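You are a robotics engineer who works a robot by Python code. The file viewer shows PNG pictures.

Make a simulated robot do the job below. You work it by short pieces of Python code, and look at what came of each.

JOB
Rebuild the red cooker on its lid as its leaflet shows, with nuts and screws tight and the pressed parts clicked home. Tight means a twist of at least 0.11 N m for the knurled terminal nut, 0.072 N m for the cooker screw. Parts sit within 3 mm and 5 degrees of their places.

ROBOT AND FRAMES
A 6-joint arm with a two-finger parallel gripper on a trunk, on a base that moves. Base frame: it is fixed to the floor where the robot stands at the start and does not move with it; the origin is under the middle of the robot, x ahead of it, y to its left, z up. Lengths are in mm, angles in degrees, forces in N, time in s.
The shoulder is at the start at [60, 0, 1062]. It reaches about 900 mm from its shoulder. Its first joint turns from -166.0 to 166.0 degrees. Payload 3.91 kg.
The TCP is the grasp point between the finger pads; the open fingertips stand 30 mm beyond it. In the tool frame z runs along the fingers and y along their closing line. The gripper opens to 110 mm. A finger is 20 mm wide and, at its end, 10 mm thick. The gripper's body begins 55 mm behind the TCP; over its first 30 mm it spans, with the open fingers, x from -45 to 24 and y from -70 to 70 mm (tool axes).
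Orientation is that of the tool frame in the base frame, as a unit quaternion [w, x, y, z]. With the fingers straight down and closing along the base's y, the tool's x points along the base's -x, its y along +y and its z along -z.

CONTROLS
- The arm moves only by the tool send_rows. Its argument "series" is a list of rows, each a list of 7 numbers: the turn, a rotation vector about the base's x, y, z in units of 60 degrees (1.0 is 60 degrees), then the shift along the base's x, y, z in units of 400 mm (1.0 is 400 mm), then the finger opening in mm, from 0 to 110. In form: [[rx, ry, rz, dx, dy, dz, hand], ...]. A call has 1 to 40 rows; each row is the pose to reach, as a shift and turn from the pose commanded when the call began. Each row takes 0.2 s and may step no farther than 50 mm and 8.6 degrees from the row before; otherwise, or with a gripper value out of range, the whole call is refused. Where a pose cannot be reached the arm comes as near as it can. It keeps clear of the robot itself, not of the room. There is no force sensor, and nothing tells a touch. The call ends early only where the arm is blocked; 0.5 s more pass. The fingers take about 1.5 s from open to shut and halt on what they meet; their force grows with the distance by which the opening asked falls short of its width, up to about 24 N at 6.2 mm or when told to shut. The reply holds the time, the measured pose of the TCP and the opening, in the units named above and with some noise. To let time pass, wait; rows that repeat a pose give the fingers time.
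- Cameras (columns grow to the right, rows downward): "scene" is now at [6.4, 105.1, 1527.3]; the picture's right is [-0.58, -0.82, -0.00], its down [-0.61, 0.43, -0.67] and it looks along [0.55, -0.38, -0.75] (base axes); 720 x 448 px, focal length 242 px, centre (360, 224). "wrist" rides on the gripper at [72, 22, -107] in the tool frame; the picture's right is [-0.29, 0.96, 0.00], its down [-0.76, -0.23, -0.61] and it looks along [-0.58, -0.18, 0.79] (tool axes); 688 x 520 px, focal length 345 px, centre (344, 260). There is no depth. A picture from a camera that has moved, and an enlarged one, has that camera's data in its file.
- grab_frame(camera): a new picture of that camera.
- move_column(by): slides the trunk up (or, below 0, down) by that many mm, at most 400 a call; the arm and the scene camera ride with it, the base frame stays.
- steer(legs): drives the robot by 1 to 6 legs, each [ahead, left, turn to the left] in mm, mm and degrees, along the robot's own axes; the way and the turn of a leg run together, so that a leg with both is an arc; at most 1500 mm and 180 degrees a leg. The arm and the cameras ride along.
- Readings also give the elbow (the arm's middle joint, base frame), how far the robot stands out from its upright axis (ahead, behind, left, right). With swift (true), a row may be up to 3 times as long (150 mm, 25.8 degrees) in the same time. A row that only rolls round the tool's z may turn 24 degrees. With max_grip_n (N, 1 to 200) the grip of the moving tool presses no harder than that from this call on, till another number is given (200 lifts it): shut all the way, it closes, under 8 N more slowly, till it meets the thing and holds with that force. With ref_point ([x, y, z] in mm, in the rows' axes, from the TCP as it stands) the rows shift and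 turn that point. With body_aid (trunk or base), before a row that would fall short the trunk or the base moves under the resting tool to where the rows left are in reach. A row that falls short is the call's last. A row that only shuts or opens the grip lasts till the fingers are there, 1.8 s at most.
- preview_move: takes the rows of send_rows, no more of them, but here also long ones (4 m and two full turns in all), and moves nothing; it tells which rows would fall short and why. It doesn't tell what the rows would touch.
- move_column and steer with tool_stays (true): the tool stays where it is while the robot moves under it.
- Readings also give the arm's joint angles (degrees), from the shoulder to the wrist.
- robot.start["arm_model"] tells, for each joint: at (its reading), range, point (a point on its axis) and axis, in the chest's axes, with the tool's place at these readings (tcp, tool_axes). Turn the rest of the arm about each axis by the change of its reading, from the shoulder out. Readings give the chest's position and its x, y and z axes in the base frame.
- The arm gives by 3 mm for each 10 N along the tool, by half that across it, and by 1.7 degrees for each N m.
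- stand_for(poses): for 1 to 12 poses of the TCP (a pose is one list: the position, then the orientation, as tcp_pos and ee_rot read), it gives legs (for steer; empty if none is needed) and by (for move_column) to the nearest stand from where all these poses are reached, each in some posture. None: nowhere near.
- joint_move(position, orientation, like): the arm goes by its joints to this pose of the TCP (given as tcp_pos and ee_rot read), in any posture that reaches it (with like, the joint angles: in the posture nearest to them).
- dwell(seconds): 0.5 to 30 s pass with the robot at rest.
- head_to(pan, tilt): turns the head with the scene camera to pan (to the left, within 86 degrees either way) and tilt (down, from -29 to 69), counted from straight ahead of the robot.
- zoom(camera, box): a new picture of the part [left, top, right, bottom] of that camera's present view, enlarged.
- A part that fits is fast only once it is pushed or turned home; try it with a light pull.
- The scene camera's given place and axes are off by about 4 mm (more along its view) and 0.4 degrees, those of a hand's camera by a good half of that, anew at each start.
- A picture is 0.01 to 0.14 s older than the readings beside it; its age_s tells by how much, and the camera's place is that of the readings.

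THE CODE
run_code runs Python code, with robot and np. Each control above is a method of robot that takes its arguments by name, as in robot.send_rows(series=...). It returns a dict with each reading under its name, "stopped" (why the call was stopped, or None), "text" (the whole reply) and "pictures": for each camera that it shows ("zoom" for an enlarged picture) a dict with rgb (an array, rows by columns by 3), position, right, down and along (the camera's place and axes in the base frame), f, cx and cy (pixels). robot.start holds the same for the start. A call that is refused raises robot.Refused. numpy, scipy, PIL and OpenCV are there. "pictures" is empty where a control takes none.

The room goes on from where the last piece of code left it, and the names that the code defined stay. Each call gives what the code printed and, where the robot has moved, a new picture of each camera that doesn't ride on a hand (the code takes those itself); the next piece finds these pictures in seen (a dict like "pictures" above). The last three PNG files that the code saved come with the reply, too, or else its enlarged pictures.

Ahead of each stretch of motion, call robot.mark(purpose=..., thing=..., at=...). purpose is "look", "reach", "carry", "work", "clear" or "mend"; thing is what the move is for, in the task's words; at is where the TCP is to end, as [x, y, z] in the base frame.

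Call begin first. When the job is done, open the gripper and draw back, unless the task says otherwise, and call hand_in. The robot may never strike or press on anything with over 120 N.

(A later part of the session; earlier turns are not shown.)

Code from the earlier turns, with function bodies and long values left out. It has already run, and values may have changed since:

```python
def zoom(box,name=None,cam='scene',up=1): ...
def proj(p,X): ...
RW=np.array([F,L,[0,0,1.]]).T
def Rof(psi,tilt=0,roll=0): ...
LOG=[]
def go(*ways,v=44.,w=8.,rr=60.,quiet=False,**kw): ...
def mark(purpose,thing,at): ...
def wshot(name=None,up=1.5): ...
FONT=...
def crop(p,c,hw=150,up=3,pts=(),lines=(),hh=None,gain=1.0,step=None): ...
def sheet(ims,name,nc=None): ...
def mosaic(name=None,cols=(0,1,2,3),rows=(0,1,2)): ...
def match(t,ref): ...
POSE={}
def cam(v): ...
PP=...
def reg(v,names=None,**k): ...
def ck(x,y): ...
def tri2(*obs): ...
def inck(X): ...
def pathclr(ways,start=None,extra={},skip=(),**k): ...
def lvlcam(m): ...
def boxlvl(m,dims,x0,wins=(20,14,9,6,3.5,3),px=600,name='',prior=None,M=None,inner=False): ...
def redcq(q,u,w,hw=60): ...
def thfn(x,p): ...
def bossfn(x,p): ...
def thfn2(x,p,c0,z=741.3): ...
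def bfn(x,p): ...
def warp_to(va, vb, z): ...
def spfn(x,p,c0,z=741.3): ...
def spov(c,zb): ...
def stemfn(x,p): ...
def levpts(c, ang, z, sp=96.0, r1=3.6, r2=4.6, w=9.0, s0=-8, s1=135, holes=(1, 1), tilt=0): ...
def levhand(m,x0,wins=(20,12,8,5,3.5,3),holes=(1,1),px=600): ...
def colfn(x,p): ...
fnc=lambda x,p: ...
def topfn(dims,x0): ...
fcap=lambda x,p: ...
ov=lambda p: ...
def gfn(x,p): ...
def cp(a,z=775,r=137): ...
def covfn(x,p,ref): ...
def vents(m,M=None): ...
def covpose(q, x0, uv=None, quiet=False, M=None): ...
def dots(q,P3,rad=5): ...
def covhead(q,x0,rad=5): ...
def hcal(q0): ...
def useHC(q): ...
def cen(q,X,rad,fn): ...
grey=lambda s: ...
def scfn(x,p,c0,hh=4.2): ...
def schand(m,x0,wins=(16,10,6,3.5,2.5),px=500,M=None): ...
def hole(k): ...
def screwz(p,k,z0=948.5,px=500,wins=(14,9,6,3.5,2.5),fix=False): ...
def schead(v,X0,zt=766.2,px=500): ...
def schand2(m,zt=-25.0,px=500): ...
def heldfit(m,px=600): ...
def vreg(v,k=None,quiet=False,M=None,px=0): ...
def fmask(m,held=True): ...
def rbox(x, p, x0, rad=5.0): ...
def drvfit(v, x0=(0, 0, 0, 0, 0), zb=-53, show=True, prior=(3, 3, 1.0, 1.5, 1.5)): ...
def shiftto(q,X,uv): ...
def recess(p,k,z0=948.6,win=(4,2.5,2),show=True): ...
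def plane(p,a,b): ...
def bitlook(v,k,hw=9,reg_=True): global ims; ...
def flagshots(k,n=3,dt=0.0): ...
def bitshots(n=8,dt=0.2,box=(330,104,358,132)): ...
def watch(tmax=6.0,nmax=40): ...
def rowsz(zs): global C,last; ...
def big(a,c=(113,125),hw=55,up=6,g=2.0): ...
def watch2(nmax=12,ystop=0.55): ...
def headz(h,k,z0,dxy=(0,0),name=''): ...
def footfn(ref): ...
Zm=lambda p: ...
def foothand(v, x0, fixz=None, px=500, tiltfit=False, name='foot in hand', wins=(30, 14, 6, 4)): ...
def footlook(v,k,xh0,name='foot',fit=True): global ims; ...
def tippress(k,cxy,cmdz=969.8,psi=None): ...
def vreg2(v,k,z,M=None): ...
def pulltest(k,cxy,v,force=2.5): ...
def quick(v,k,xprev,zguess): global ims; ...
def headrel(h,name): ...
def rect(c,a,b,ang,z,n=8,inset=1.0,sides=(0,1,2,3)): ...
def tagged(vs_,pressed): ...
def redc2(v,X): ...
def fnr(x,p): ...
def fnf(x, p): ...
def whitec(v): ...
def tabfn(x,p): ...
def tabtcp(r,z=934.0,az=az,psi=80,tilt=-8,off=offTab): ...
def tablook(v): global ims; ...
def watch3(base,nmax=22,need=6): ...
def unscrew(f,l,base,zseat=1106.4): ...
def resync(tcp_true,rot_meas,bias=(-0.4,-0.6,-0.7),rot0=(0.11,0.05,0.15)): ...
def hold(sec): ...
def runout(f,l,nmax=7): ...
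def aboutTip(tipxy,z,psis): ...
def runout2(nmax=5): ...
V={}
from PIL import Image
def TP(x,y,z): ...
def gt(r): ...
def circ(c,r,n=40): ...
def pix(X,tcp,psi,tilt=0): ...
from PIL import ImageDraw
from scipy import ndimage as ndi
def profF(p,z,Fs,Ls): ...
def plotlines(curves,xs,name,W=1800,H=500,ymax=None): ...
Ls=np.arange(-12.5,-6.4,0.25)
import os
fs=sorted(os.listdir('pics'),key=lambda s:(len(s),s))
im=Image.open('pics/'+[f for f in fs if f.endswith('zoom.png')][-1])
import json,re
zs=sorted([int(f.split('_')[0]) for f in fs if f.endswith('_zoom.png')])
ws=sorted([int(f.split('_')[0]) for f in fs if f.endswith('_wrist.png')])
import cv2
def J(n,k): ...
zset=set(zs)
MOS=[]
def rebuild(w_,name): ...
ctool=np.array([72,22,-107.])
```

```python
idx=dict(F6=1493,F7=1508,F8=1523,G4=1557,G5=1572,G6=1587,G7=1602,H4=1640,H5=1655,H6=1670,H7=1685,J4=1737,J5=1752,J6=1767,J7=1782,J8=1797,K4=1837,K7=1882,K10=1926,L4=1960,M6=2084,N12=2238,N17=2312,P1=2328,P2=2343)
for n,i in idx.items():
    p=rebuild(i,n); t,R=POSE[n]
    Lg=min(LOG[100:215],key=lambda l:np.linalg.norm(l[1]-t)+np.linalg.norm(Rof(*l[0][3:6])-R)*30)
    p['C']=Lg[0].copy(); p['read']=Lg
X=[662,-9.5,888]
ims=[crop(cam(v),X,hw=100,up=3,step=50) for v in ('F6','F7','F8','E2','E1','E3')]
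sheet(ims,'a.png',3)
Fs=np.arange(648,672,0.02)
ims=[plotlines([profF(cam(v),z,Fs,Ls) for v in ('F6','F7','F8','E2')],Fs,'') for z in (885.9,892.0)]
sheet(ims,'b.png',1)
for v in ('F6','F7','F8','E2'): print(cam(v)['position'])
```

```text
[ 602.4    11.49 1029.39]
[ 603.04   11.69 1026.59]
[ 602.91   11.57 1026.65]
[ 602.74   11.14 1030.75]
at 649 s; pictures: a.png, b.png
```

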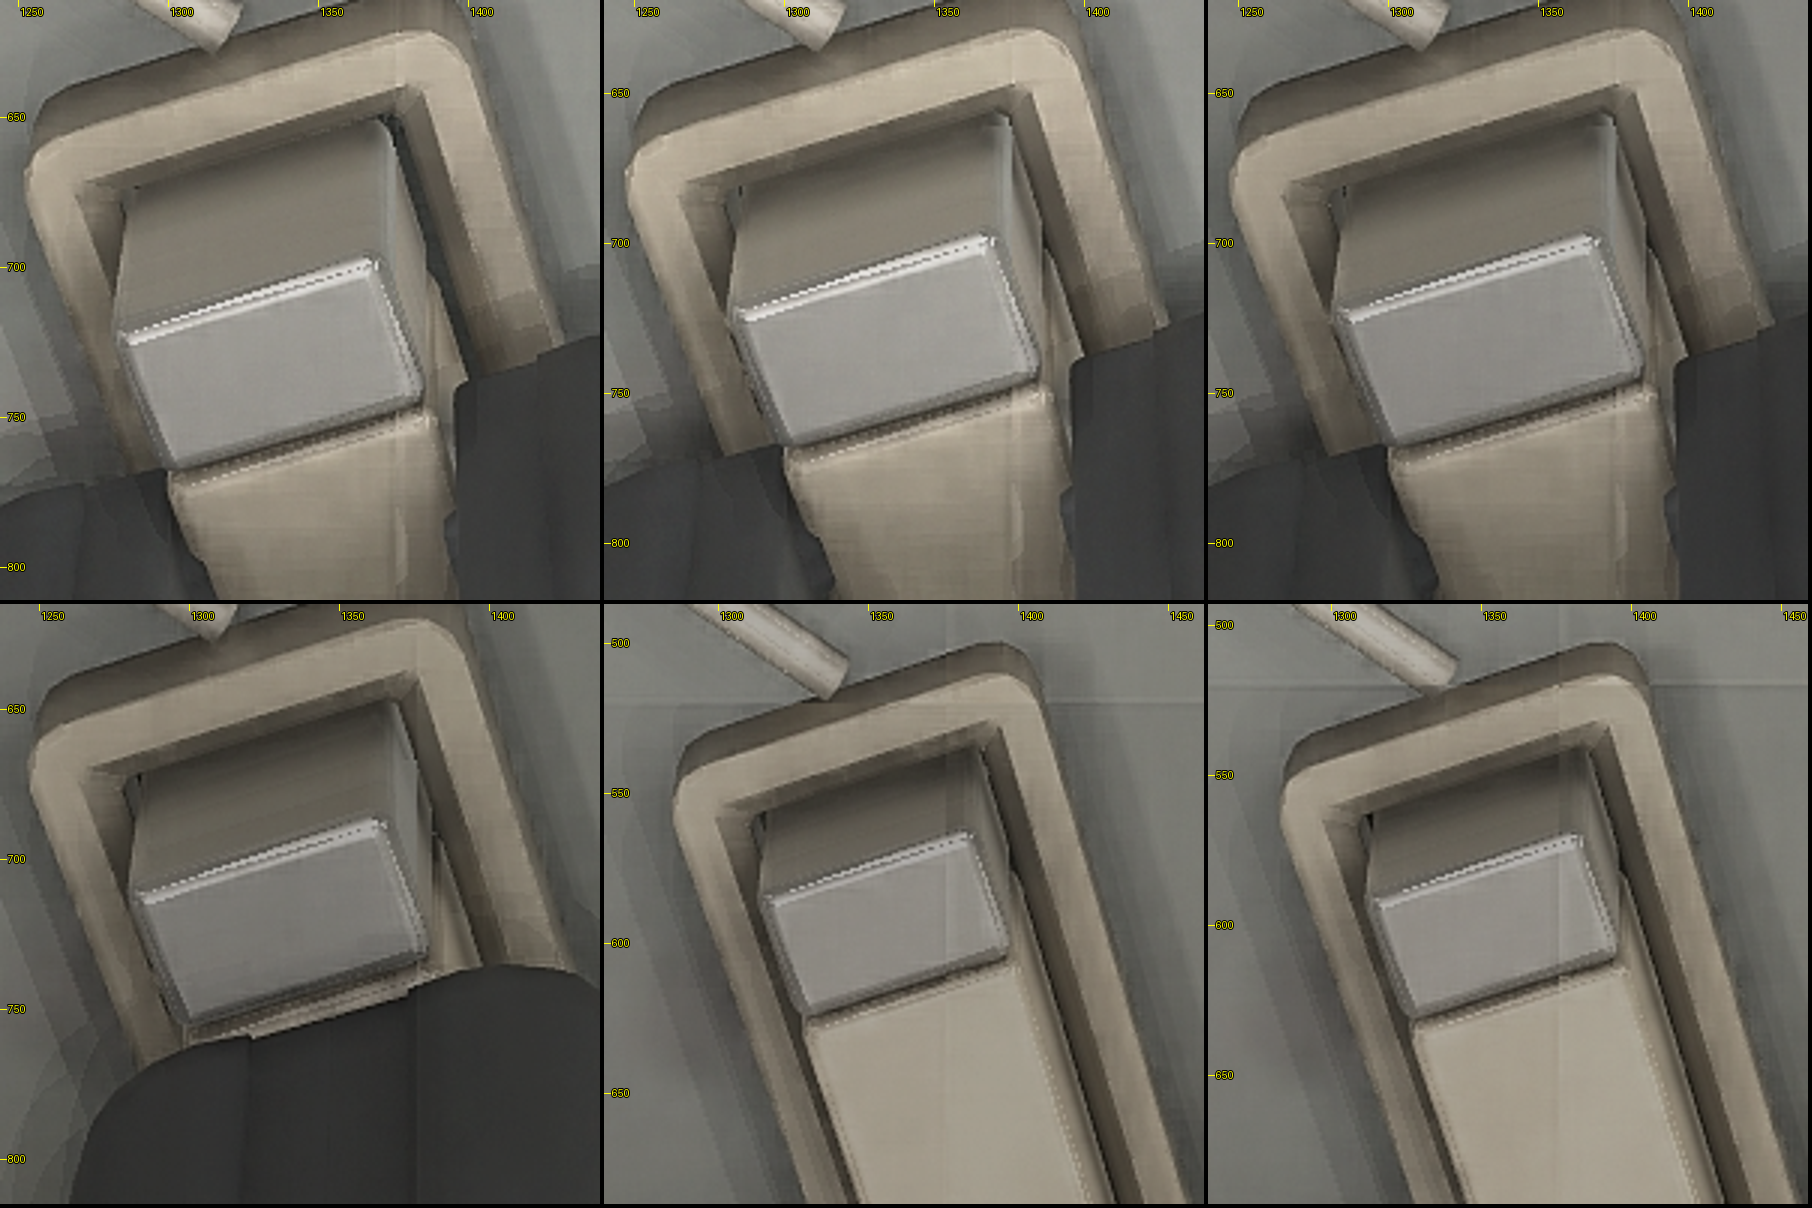

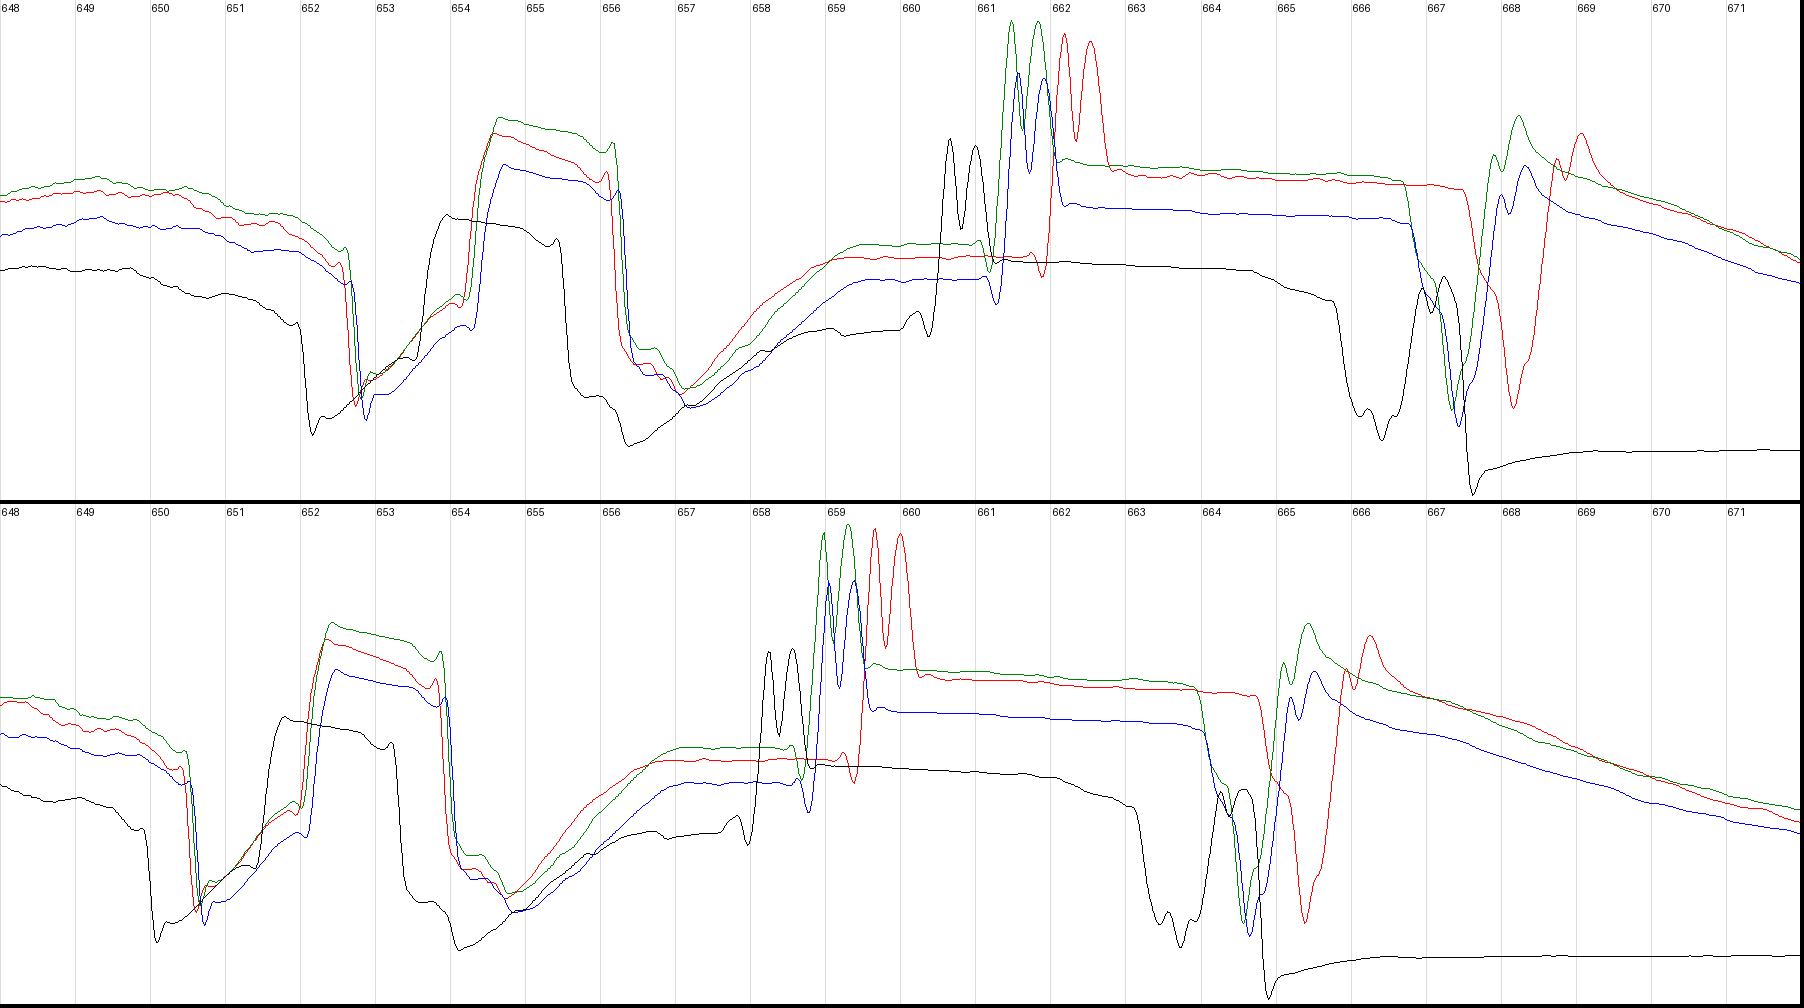

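```python
X=np.array([674.6,-9.5,888])
ims=[];vis=[]
for v in ['G4','G6','H4','H6','J4','J7','K4','K7','K10','L4','M6','N12','N17','P1','P2','E1','E3']:
    q=cam(v); uv=proj(q,X); d=q['position']-X
    if 60<uv[0]<2700 and 40<uv[1]<1500 and (X-q['position'])@q['along']>0:
        im=crop(q,X,hw=150,up=1.3,step=100) if False else crop(q,X,hw=165,up=1,step=100)
        ImageDraw.Draw(im).text((120,20),v,fill=(255,0,255),font=FONT); ims.append(im); vis.append(v)
        print(v,np.round(uv),'tanF %.2f tanL %.2f dist %.0f'%(d[0]/d[2],d[1]/d[2],np.linalg.norm(d)))
sheet(ims,'a.png',5)
```

```text
K4 [2198.  482.] tanF -0.42 tanL -0.48 dist 207
K7 [2373.  580.] tanF -0.53 tanL -0.61 dist 181
K10 [2363.  576.] tanF -0.53 tanL -0.60 dist 180
L4 [2156.  450.] tanF -0.39 tanL -0.45 dist 221
M6 [2210.  914.] tanF -0.80 tanL -0.52 dist 228
N12 [2126. 1017.] tanF -0.90 tanL -0.44 dist 270
N17 [2159. 1054.] tanF -0.95 tanL -0.47 dist 262
P1 [2185.  473.] tanF -0.41 tanL -0.47 dist 213
P2 [2189.  471.] tanF -0.42 tanL -0.48 dist 211
E1 [1390.  674.] tanF -0.40 tanL 0.11 dist 196
E3 [1387.  680.] tanF -0.40 tanL 0.11 dist 195
at 649 s; pictures: a.png
```

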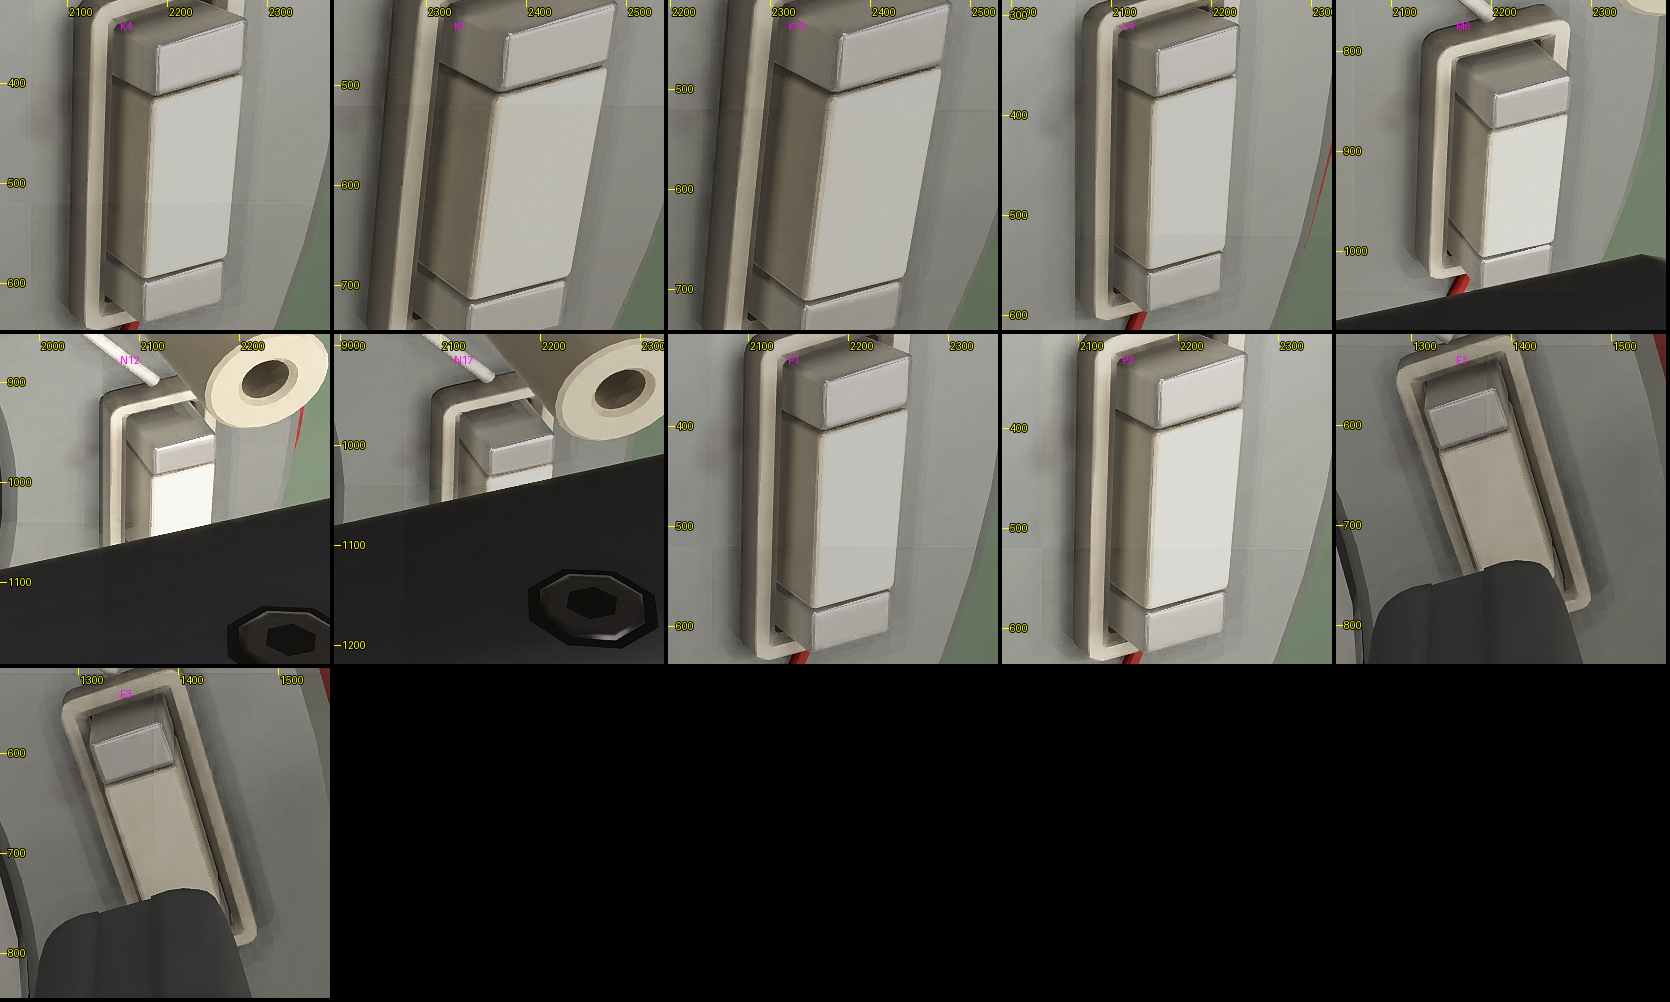

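```python
def edgepos(prof,xs,x0,win,pol):
    g=ndi.gaussian_filter1d(prof,4,order=1)*pol; m=np.abs(xs-x0)<win; i=np.argmax(np.where(m,g,-1e9)); 
    return xs[i]
def minpos(prof,xs,x0,win):
    g=ndi.gaussian_filter1d(prof,5); m=np.abs(xs-x0)<win; return xs[np.argmin(np.where(m,g,1e9))]
Fs=np.arange(648,700,0.02)
rows=[]
for v in ['F6','F7','F8','E1','E2','E3','K4','K7','K10','L4','P1','P2','M6','N12','N17']:
    q=cam(v)
    ph=profF(q,885.9,Fs,np.arange(-14,-10,0.25)); pc=profF(q,892.5,Fs,np.arange(-11.5,-7.4,0.25))
    a=edgepos(ph,Fs,654.2,1.2,1); b=edgepos(ph,Fs,a+1.9,0.7,-1)
    sh=(a+b)/2-655.3
    c=edgepos(pc,Fs,658.7+sh,1.5,1); g=minpos(pc,Fs,c+5.6,1.0)
    t=(659-q['position'][0])/(q['position'][2]-892.5)
    rows.append((t,c-sh,g-sh)); print('%-4s tan %.3f holder %.2f w %.2f | cap edge %.2f groove %.2f'%(v,t,sh,b-a,c-sh,g-sh))
```

```text
F6   tan 0.413 holder -0.06 w 1.92 | cap edge 659.36 groove 665.26
F7   tan 0.417 holder 0.02 w 1.92 | cap edge 658.60 groove 664.36
F8   tan 0.418 holder 0.09 w 1.90 | cap edge 658.61 groove 664.35
E1   tan 0.322 holder -0.07 w 1.86 | cap edge 658.47 groove 664.15
E2   tan 0.407 holder -0.69 w 1.86 | cap edge 658.61 groove 664.17
E3   tan 0.325 holder 0.02 w 1.88 | cap edge 658.50 groove 664.20
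K4   tan 0.338 holder 0.19 w 1.86 | cap edge 658.55 groove 664.25
K7   tan 0.433 holder 0.34 w 1.84 | cap edge 658.70 groove 664.38
K10  tan 0.430 holder 0.41 w 1.86 | cap edge 658.71 groove 664.39
L4   tan 0.318 holder -0.08 w 1.84 | cap edge 658.52 groove 664.20
P1   tan 0.336 holder -0.02 w 1.84 | cap edge 658.54 groove 664.22
P2   tan 0.338 holder -0.01 w 1.86 | cap edge 658.55 groove 664.23
M6   tan 0.726 holder 0.06 w 1.84 | cap edge 659.10 groove 664.68
N12  tan 0.833 holder 0.16 w 1.92 | cap edge 659.20 groove 664.80
N17  tan 0.884 holder 0.17 w 1.90 | cap edge 659.29 groove 664.91
at 649 s; pictures: none, as the robot has not moved
```

```python
print({k:np.round(PP[k],1) for k in ('fuse','brown','block','switch','therm','orange')})
for i in range(112,172):
    l=LOG[i]; print(i,np.round(l[0],1),np.round(l[1],1),l[3],l[5])
```

```text
{'fuse': array([ 885.4, -465. ,  752. ]), 'brown': array([603.8, 337.5, 755. ]), 'block': array([ 893.1, -252. ,  756. ]), 'switch': array([691.1,  56. , 759. ]), 'therm': array([ 952.4, -517.5,  770. ]), 'orange': array([635.6, 191.7, 754. ])}
112 [ 727.4 -136.5  925.5  130.     0.     0.     8. ] [ 727.9 -136.9  925.2] 18.8 238.0
113 [ 727.4 -136.5  925.5  114.     0.     0.     8. ] [ 727.8 -136.6  925.2] 18.7 239.3
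114 [ 727.4 -136.5  925.5  114.     0.     0.    28. ] [ 726.3 -138.   924.9] 27.9 239.9
115 [ 727.4 -136.5  975.   114.     0.     0.    28. ] [ 727.1 -135.8  973.4] 27.9 241.0
116 [ 884.2 -466.   815.   132.5    0.     0.    28. ] [ 885.1 -464.   816.2] 27.9 244.8
117 [ 885.5 -465.9  777.5  132.8    0.     0.    22. ] [ 886.9 -465.7  778.4] 22.3 245.9
118 [ 885.  -466.4  777.5  132.8    0.     0.    14. ] [ 886.6 -466.3  777.1] 14.3 246.5
119 [ 885.  -466.4  777.5  132.8    0.     0.     0. ] [ 886.6 -466.2  777.3] 8.8 247.1
120 [675.1  -9.5 940.  180.8   0.    0.    0. ] [675.3  -8.4 939.1] 8.8 251.5
121 [675.8 -10.4 924.8 180.6   0.    0.    0. ] [677.7 -11.5 922.6] 8.8 252.5
122 [675.1  -9.1 920.3 180.5   0.    0.    0. ] [675.5 -10.9 920.5] 8.8 253.4
123 [675.3  -9.2 912.  180.5   0.    0.    0. ] [675.4  -9.7 917.3] 8.8 254.6
124 [675.3  -9.2 919.6 180.5   0.    0.    0. ] [675.3  -9.8 917.3] 8.8 255.6
125 [675.3  -9.2 918.6 180.5   0.    0.   20. ] [676.8  -9.6 919.3] 20.1 256.3
126 [604. 340. 815. 210.   0.   0.  32.] [604.7 341.9 815.9] 31.4 259.5
127 [603.  337.9 777.  210.    0.    0.   28. ] [603.9 339.1 779. ] 28.3 260.8
128 [603.  337.9 777.  210.    0.    0.    0. ] [604.1 338.9 779.3] 16.6 261.3
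129 [ 678.3 -218.8  938.   210.     0.     0.     0. ] [ 679.9 -219.   936.8] 16.5 265.5
130 [ 678.1 -218.9  920.   210.     0.     0.     0. ] [ 679.1 -219.5  920.5] 16.5 266.9
131 [ 678.  -218.9  912.   210.     0.     0.     0. ] [ 678.5 -218.7  918.2] 16.5 268.0
132 [ 678.  -218.9  920.5  210.     0.     0.     0. ] [ 678.5 -218.7  918.2] 16.5 268.9
133 [ 678.  -218.9  919.3  210.     0.     0.    27. ] [ 678.2 -218.5  918.7] 26.6 270.1
134 [ 894.8 -253.   818.   137.     0.     0.    27. ] [ 896.7 -251.5  817.9] 26.6 273.7
135 [ 894.2 -252.7  777.7  136.6    0.     0.    22. ] [ 893.4 -253.   778.3] 22.2 274.9
136 [ 895.  -251.8  777.7  136.6    0.     0.    16. ] [ 895.6 -251.8  777.4] 16.3 275.7
137 [ 895.  -251.8  777.7  136.6    0.     0.     0. ] [ 895.4 -252.3  777.4] 11.0 276.3
138 [575.5 -65.1 940.   90.8   0.    0.    0. ] [574.8 -64.5 939.7] 11.0 280.3
139 [576.  -65.1 920.6  90.6   0.    0.    0. ] [577.  -64.9 921.6] 11.0 281.8
140 [575.8 -64.8 912.3  90.6   0.    0.    0. ] [576.4 -64.5 918.7] 11.0 283.0
141 [575.8 -64.8 920.3  90.6   0.    0.    0. ] [576.3 -64.4 918.8] 11.0 283.9
142 [575.8 -64.8 919.   90.6   0.    0.   20. ] [576.2 -64.2 918.5] 20.0 284.7
143 [686.   85.4 816.6 279.5  24.    0.   42. ] [686.7  84.1 815.3] 41.5 290.7
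144 [689.3  67.3 778.5 279.5  24.    0.   38. ] [690.4  66.5 777.8] 38.3 291.8
145 [689.3  67.3 778.5 279.5  24.    0.    0. ] [690.7  64.4 777.9] 27.3 292.6
146 [ 586.9 -165.5  940.   180.8   24.     0.     0. ] [ 588.2 -165.7  938.8] 27.3 296.7
147 [ 587.3 -165.7  920.6  180.7   24.     0.     0. ] [ 589.8 -165.4  922.4] 27.3 297.8
148 [ 586.  -165.9  920.6  180.6   24.     0.     0. ] [ 587.4 -166.2  921. ] 27.3 298.9
149 [ 585.6 -165.8  912.8  180.6   24.     0.     0. ] [ 587.4 -166.8  919.1] 27.3 300.0
150 [ 586.9 -165.6  920.4  180.6   24.     0.     0. ] [ 587.4 -166.8  919.1] 27.3 300.9
151 [ 586.9 -165.6  919.   180.6   24.     0.    35. ] [ 587.8 -167.2  918.8] 34.9 301.6
152 [ 950. -518.  845.  170.    0.    0.   50.] [ 950.1 -518.5  845.2] 49.5 306.1
153 [ 951.3 -518.   793.3  170.     0.     0.    46. ] [ 951.3 -519.   794.3] 46.3 307.3
154 [ 951.3 -518.   793.3  170.     0.     0.     0. ] [ 950.8 -518.8  794.6] 34.5 307.9
155 [ 671.9 -114.8  953.   181.     0.     0.     0. ] [ 673.2 -114.6  954.1] 34.3 312.3
156 [ 671.4 -115.3  938.   181.     0.     0.     0. ] [ 672.2 -116.1  938.7] 34.3 313.5
157 [ 671.7 -114.8  916.   181.     0.     0.     0. ] [ 671.2 -115.5  919.6] 34.3 315.2
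158 [ 671.7 -115.2  913.5  181.     0.     0.     0. ] [ 671.3 -115.4  919.6] 34.3 315.8
159 [ 671.7 -115.2  921.9  181.     0.     0.     0. ] [ 670.8 -116.7  921.4] 34.3 316.9
160 [ 671.8 -114.8  937.5  181.     0.     0.     0. ] [ 674.1 -115.3  937.7] 34.3 318.4
161 [ 671.8 -114.8  910.8  181.     0.     0.     0. ] [ 673.4 -114.5  920. ] 34.3 320.0
162 [ 671.8 -114.8  919.7  181.     0.     0.    45. ] [ 672.2 -115.6  920.5] 44.5 321.3
163 [696.4 167.4 812.  181.    0.    0.   30. ] [699.2 167.8 811.8] 30.2 324.1
164 [695.4 167.6 773.5 181.    0.    0.   24. ] [696.2 167.5 774.7] 24.1 325.9
165 [695.4 167.6 773.5 181.    0.    0.    0. ] [696.6 167.6 774. ] 14.7 326.6
166 [ 671.8 -114.7  970.   181.     0.     0.     0. ] [ 673.6 -115.7  968.9] 14.6 329.6
167 [ 672.8 -114.   955.5  181.     0.     0.     0. ] [ 674.2 -114.6  954.3] 14.6 330.9
168 [ 672.4 -114.5  931.6  181.     0.     0.     0. ] [ 673.4 -115.7  933.1] 14.6 332.6
169 [ 672.4 -114.5  933.4  181.     0.     0.    25. ] [ 673.  -114.   932.1] 24.4 333.2
170 [575.2 169.3 822.   86.6   0.    0.   32. ] [575.4 170.1 820.3] 31.4 336.8
171 [574.7 166.8 773.5  86.4   0.    0.   27. ] [576.1 165.7 772.3] 27.0 338.5
at 649 s; pictures: none, as the robot has not moved
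```

```python
def gallery(X,views,r=20,px=390,name='a.png',nc=5,gain=1.0):
    X=np.array(X,float); out=[]
    for v in views:
        q=cam(v); uv=proj(q,X); d=q['position']-X; dep=(X-q['position'])@q['along']
        if 40<uv[0]<2710 and 30<uv[1]<1400 and dep>0:
            hw=int(r*q['f']/dep); im=crop(q,X,hw=hw,up=1,step=100,gain=gain).resize((px,px),Image.BICUBIC)
            ImageDraw.Draw(im).text((120,20),v,fill=(255,0,255),font=FONT); out.append(im)
            print(v,np.round(uv),'tanF %.2f tanL %.2f dist %.0f'%(d[0]/d[2],d[1]/d[2],np.linalg.norm(d)))
    sheet(out,name,nc)
allv=['G4','G5','G6','G7','H4','H5','H6','H7','J4','J5','J6','J7','J8','K4','K7','K10','L4','M6','N12','N17','P1','P2','E1','E2','E3']
gallery([677.6,-219.1,890],allv,r=18,name='a.png',gain=1.3)
```

```text
G4 [1371.  744.] tanF -0.46 tanL -0.11 dist 172
G5 [1375.  808.] tanF -0.51 tanL -0.12 dist 158
G6 [1372.  820.] tanF -0.53 tanL -0.12 dist 156
G7 [1372.  819.] tanF -0.53 tanL -0.12 dist 156
H4 [2165. 1370.] tanF -0.52 tanL 1.43 dist 289
K4 [694. 914.] tanF -0.44 tanL 0.73 dist 227
K7 [ 607. 1062.] tanF -0.56 tanL 0.89 dist 202
K10 [ 596. 1060.] tanF -0.56 tanL 0.90 dist 202
L4 [744. 859.] tanF -0.41 tanL 0.66 dist 238
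M6 [ 875. 1232.] tanF -0.83 tanL 0.76 dist 246
N12 [1015. 1267.] tanF -0.92 tanL 0.66 dist 286
N17 [1001. 1307.] tanF -0.98 tanL 0.70 dist 278
P1 [716. 897.] tanF -0.44 tanL 0.70 dist 231
P2 [707. 900.] tanF -0.44 tanL 0.71 dist 229
E1 [ 169. 1050.] tanF -0.42 tanL 1.28 dist 300
E3 [ 164. 1057.] tanF -0.42 tanL 1.29 dist 300
at 649 s; pictures: a.png
```

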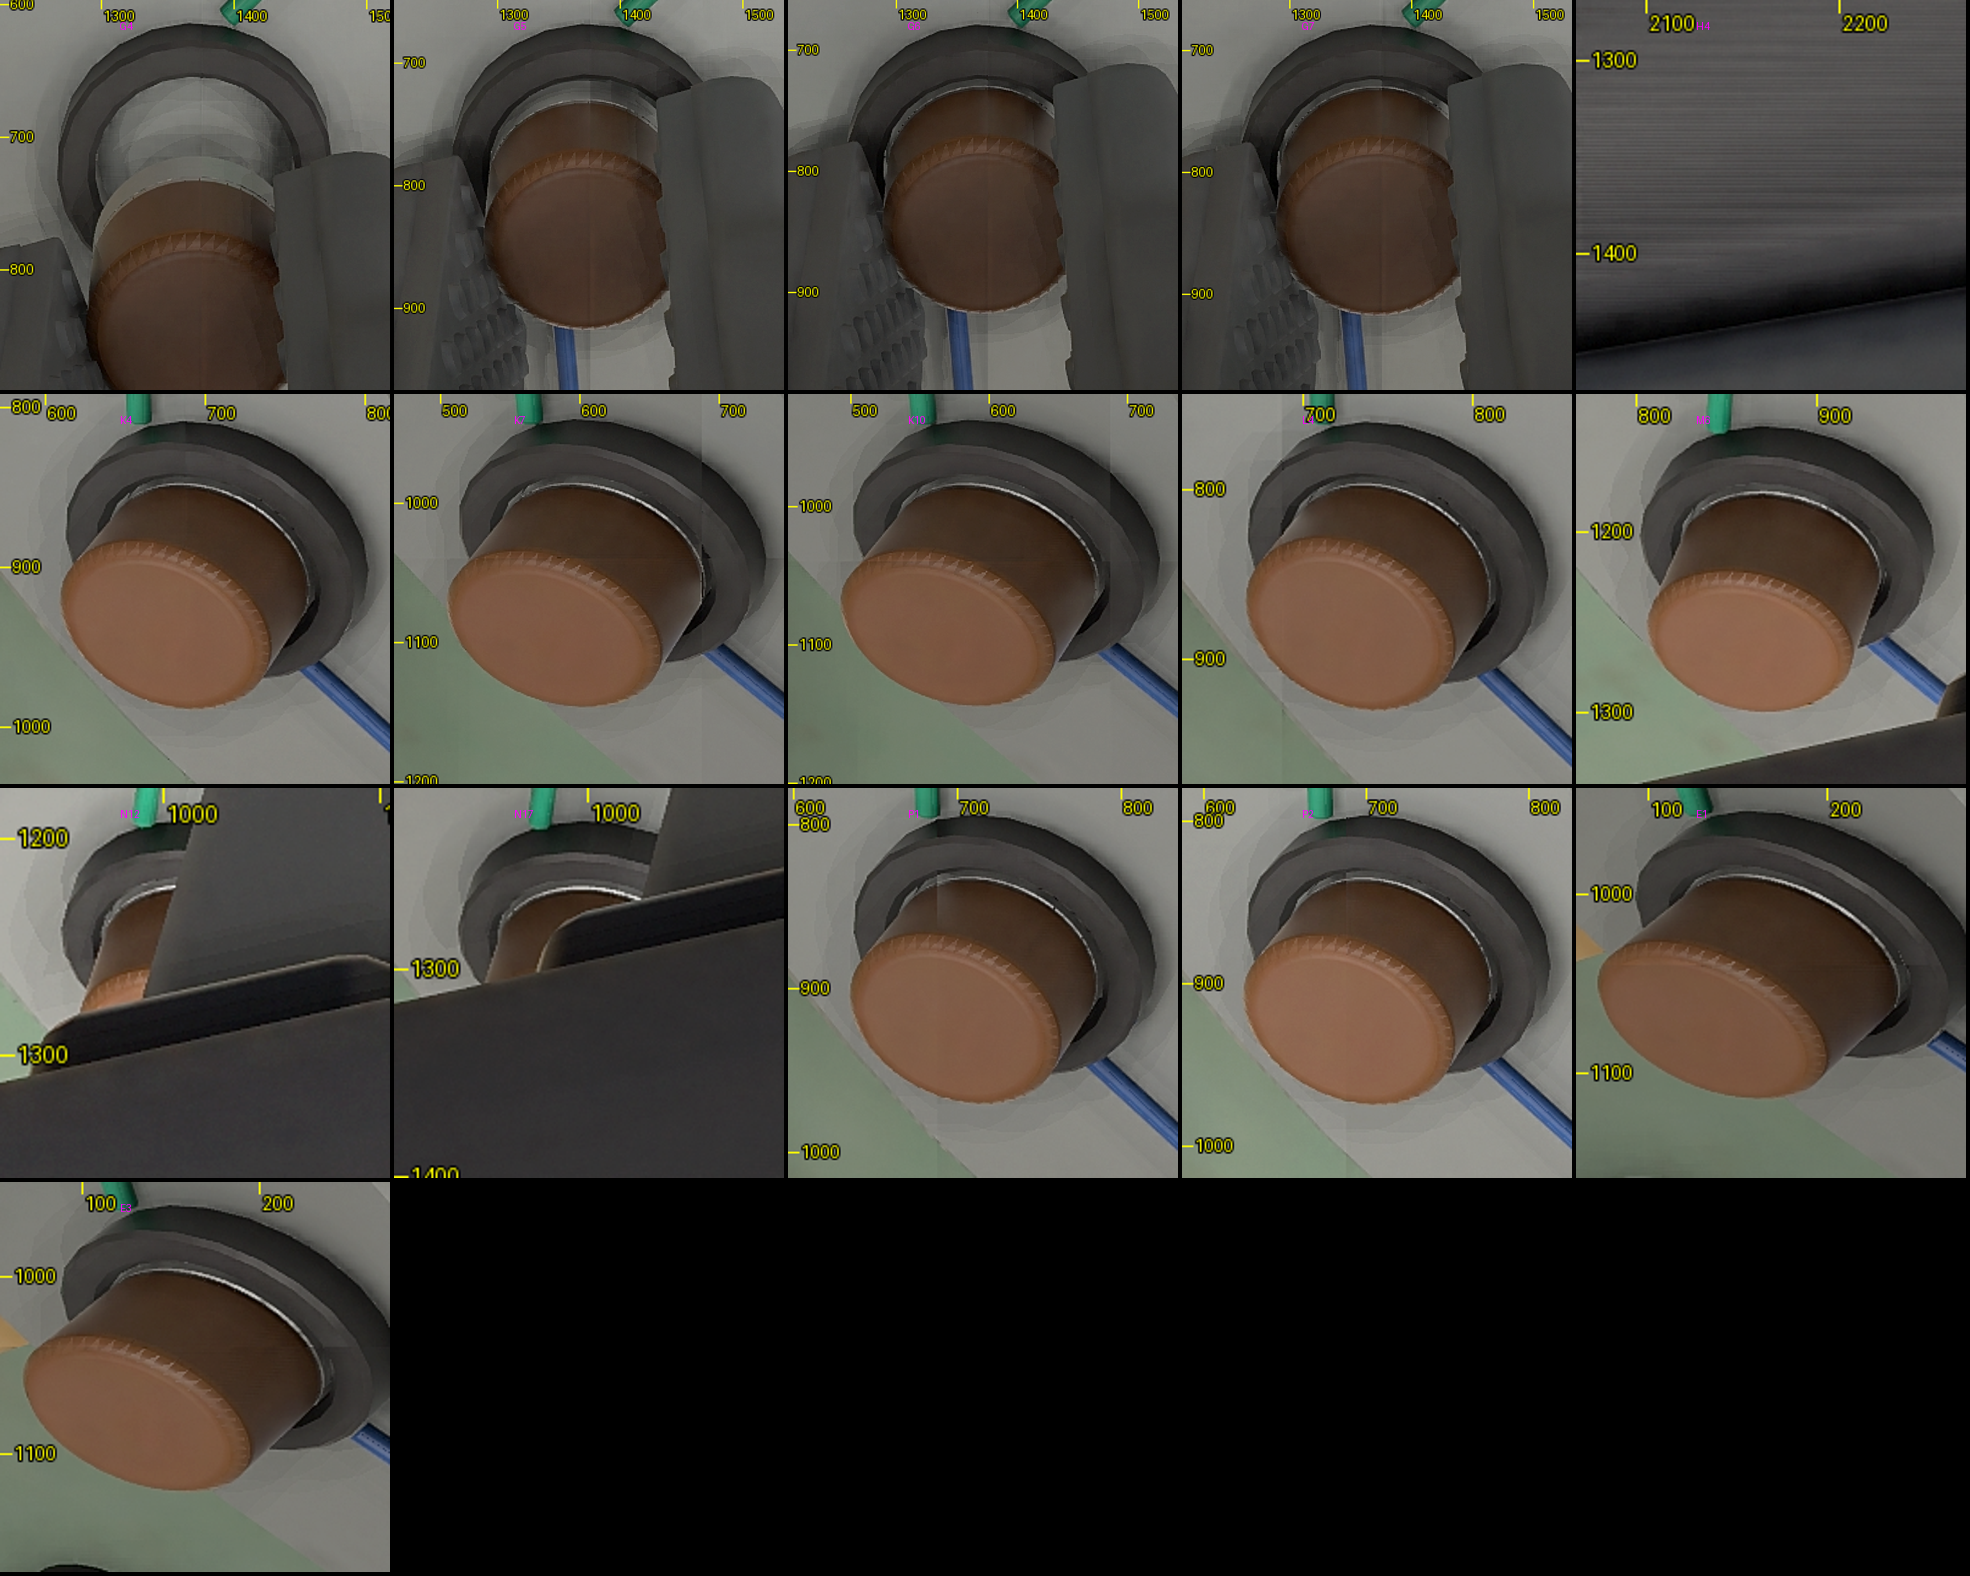

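```python
for n,i in dict(F4=1463,F5=1478).items():
    p=rebuild(i,n); t,R=POSE[n]
    Lg=min(LOG[100:215],key=lambda l:np.linalg.norm(l[1]-t)+np.linalg.norm(Rof(*l[0][3:6])-R)*30)
    p['C']=Lg[0].copy(); p['read']=Lg
print(POSE['F4'][0],POSE['F5'][0])
ims=[crop(cam('F4'),(1340,680),hw=130,up=3,step=50,gain=1.3),crop(cam('F5'),(1340,700),hw=130,up=3,step=50,gain=1.3)]
sheet(ims,'a.png')
Fs=np.arange(648,672,0.02)
dz=POSE['F4'][0][2]-POSE['F7'][0][2]; print(dz)
ims=[plotlines([profF(cam('F4'),893.8+dz,Fs,np.arange(-11.5,-7.4,0.25))],Fs,''),plotlines([profF(cam('F5'),893.8+5.5,Fs,np.arange(-13.5,-9.4,0.25))],Fs,'')]
sheet(ims,'b.png',1)
print(cam('F4')['position'],cam('F5')['position'])
```

```text
[674.06  -7.86 939.56] [676.27 -11.39 923.4 ]
21.67183019329957
[ 601.57   12.47 1048.16] [ 603.8     9.03 1031.98]
at 649 s; pictures: a.png, b.png
```

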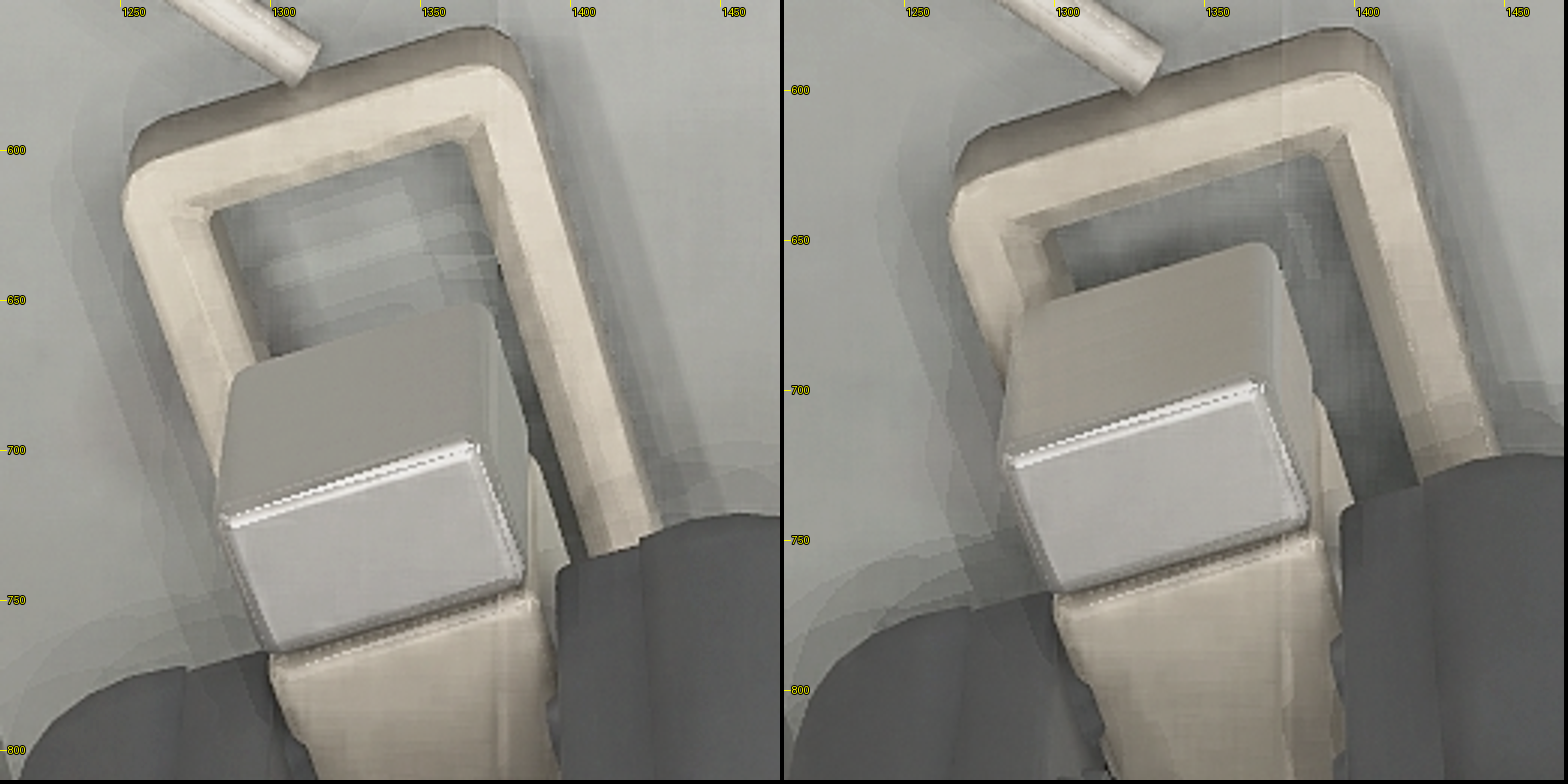

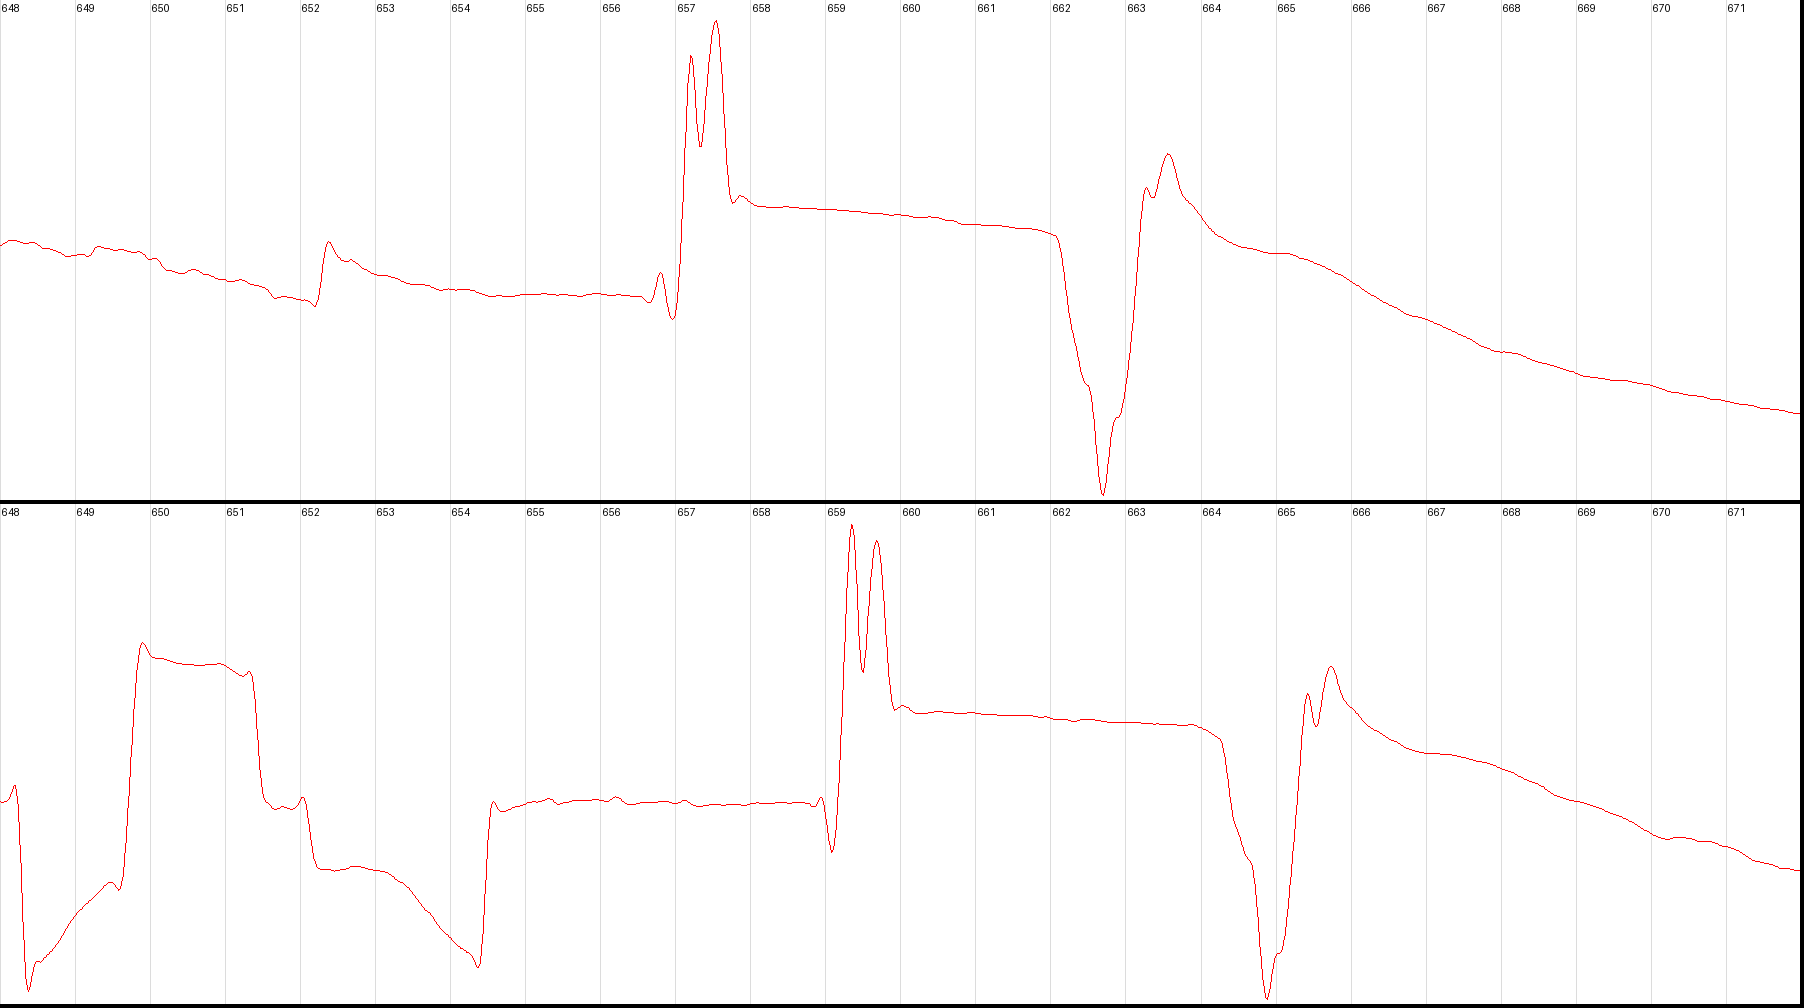

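```python
mark('mend','brown cylinder (pressed part), press home',[677.6,-219.1,926])
go(dict(f=675,l=-45,z=984,v=30),dict(f=677.3,l=-185,z=984,v=40),dict(f=677.8,l=-218.6,z=950,v=18),rr=25)
NM=['postR','postB','well','deck','boss']
mosaic('E4'); reg('E4',names=NM)
```

```text
t 651.2 cmd [ 677.8 -218.6  950.   180.5    0.     0.     0. ] | err [-1.03 -2.78  1.5 ] rot [ 0.06  0.25 -0.32] | w 0.1 | j [-10.0, 21.8, 0.0, 112.2, 0.2, 46.2, 9.9] | trunk 88.0 | stop None
E4 tcp [ 677.69 -219.17  950.66] true-cmd [-0.11 -0.57  0.66] rot [-0.06  0.22  0.04] sd [0.03 0.07 0.15] | postR 30/30 0.0 well 49/53 1.1 deck 19/19 0.3 boss 31/31 0.4
at 651 s; pictures: scene, r.png
```

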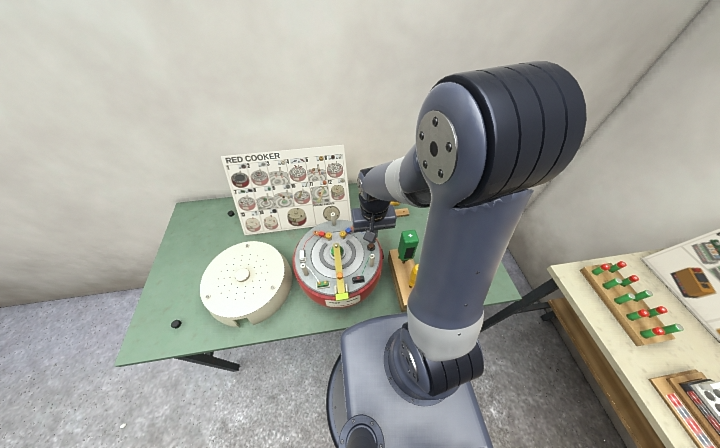

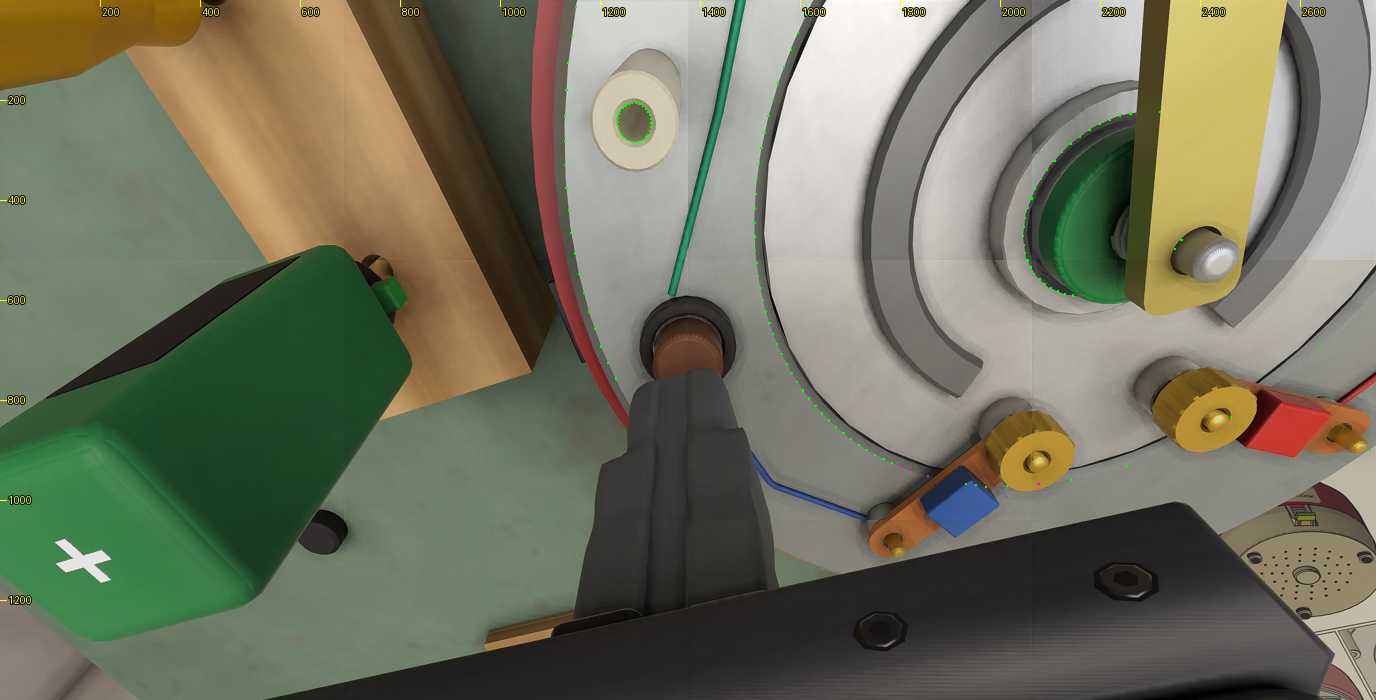

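```python
go(dict(z=932,v=10),dict(z=918.3,v=2.5))
mosaic('E5'); reg('E5',names=NM,draw=None)
go(dict(z=933,v=6),dict(z=950.5,v=12))
mosaic('E6'); reg('E6',names=NM,draw=None)
X=[670,-219.1,888]
ims=[crop(cam(v),X,hw=110,up=3,step=50,gain=1.4) for v in ('E4','E5','E6')]
sheet(ims,'a.png')
def prof(p,z,P0,dirv,ss,ts,ch=None):
    g=p['rgb'].astype(float).mean(2) if ch is None else ch(p['rgb'].astype(float))
    d=np.array(dirv,float); d/=np.linalg.norm(d); n=np.array([-d[1],d[0]]); out=[]
    for t in ts:
        XY=np.array(P0)[None,:2]+ss[:,None]*d+t*n
        uv=proj(p,np.c_[XY,np.full(len(ss),z)]); out.append(ndi.map_coordinates(g,[uv[:,1]-0.5,uv[:,0]-0.5],order=1))
    return np.mean(out,0)
ss=np.arange(-20,4,0.02)
sheet([plotlines([prof(cam(v),z,[677.6,-219.1],[72,-22],ss,np.arange(-1.5,1.6,0.25)) for v in ('E4','E5','E6')],ss,'') for z in (885.9,896.5)],'b.png',1)
```

```text
t 653.1 cmd [ 677.8 -218.6  918.3  180.5    0.     0.     0. ] | err [-1.45 -0.64  7.6 ] rot [-0.03  0.11 -0.32] | w 0.1 | j [-10.2, 25.6, 0.0, 113.3, 0.0, 41.3, 10.3] | trunk 88.0 | stop None
E5 tcp [ 677.01 -218.62  926.  ] true-cmd [-0.79 -0.02  7.7 ] rot [-0.13  0.16 -0.03] sd [0.04 0.05 0.14] | postR 30/30 0.0 well 38/43 1.3 deck 17/17 0.5 boss 30/31 0.4
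t 654.6 cmd [ 677.8 -218.6  950.5  180.5    0.     0.     0. ] | err [ 0.65 -0.13  1.2 ] rot [-0.03  0.11 -0.32] | w 0.1 | j [-10.2, 21.8, 0.0, 112.0, 0.1, 46.2, 10.2] | trunk 88.0 | stop None
E6 tcp [ 678.43 -217.73  951.36] true-cmd [0.63 0.87 0.86] rot [-0.13  0.06  0.02] sd [0.03 0.07 0.14] | postR 30/30 0.0 well 57/57 0.8 deck 19/19 0.5 boss 30/30 0.5
at 655 s; pictures: scene, a.png, b.png
```

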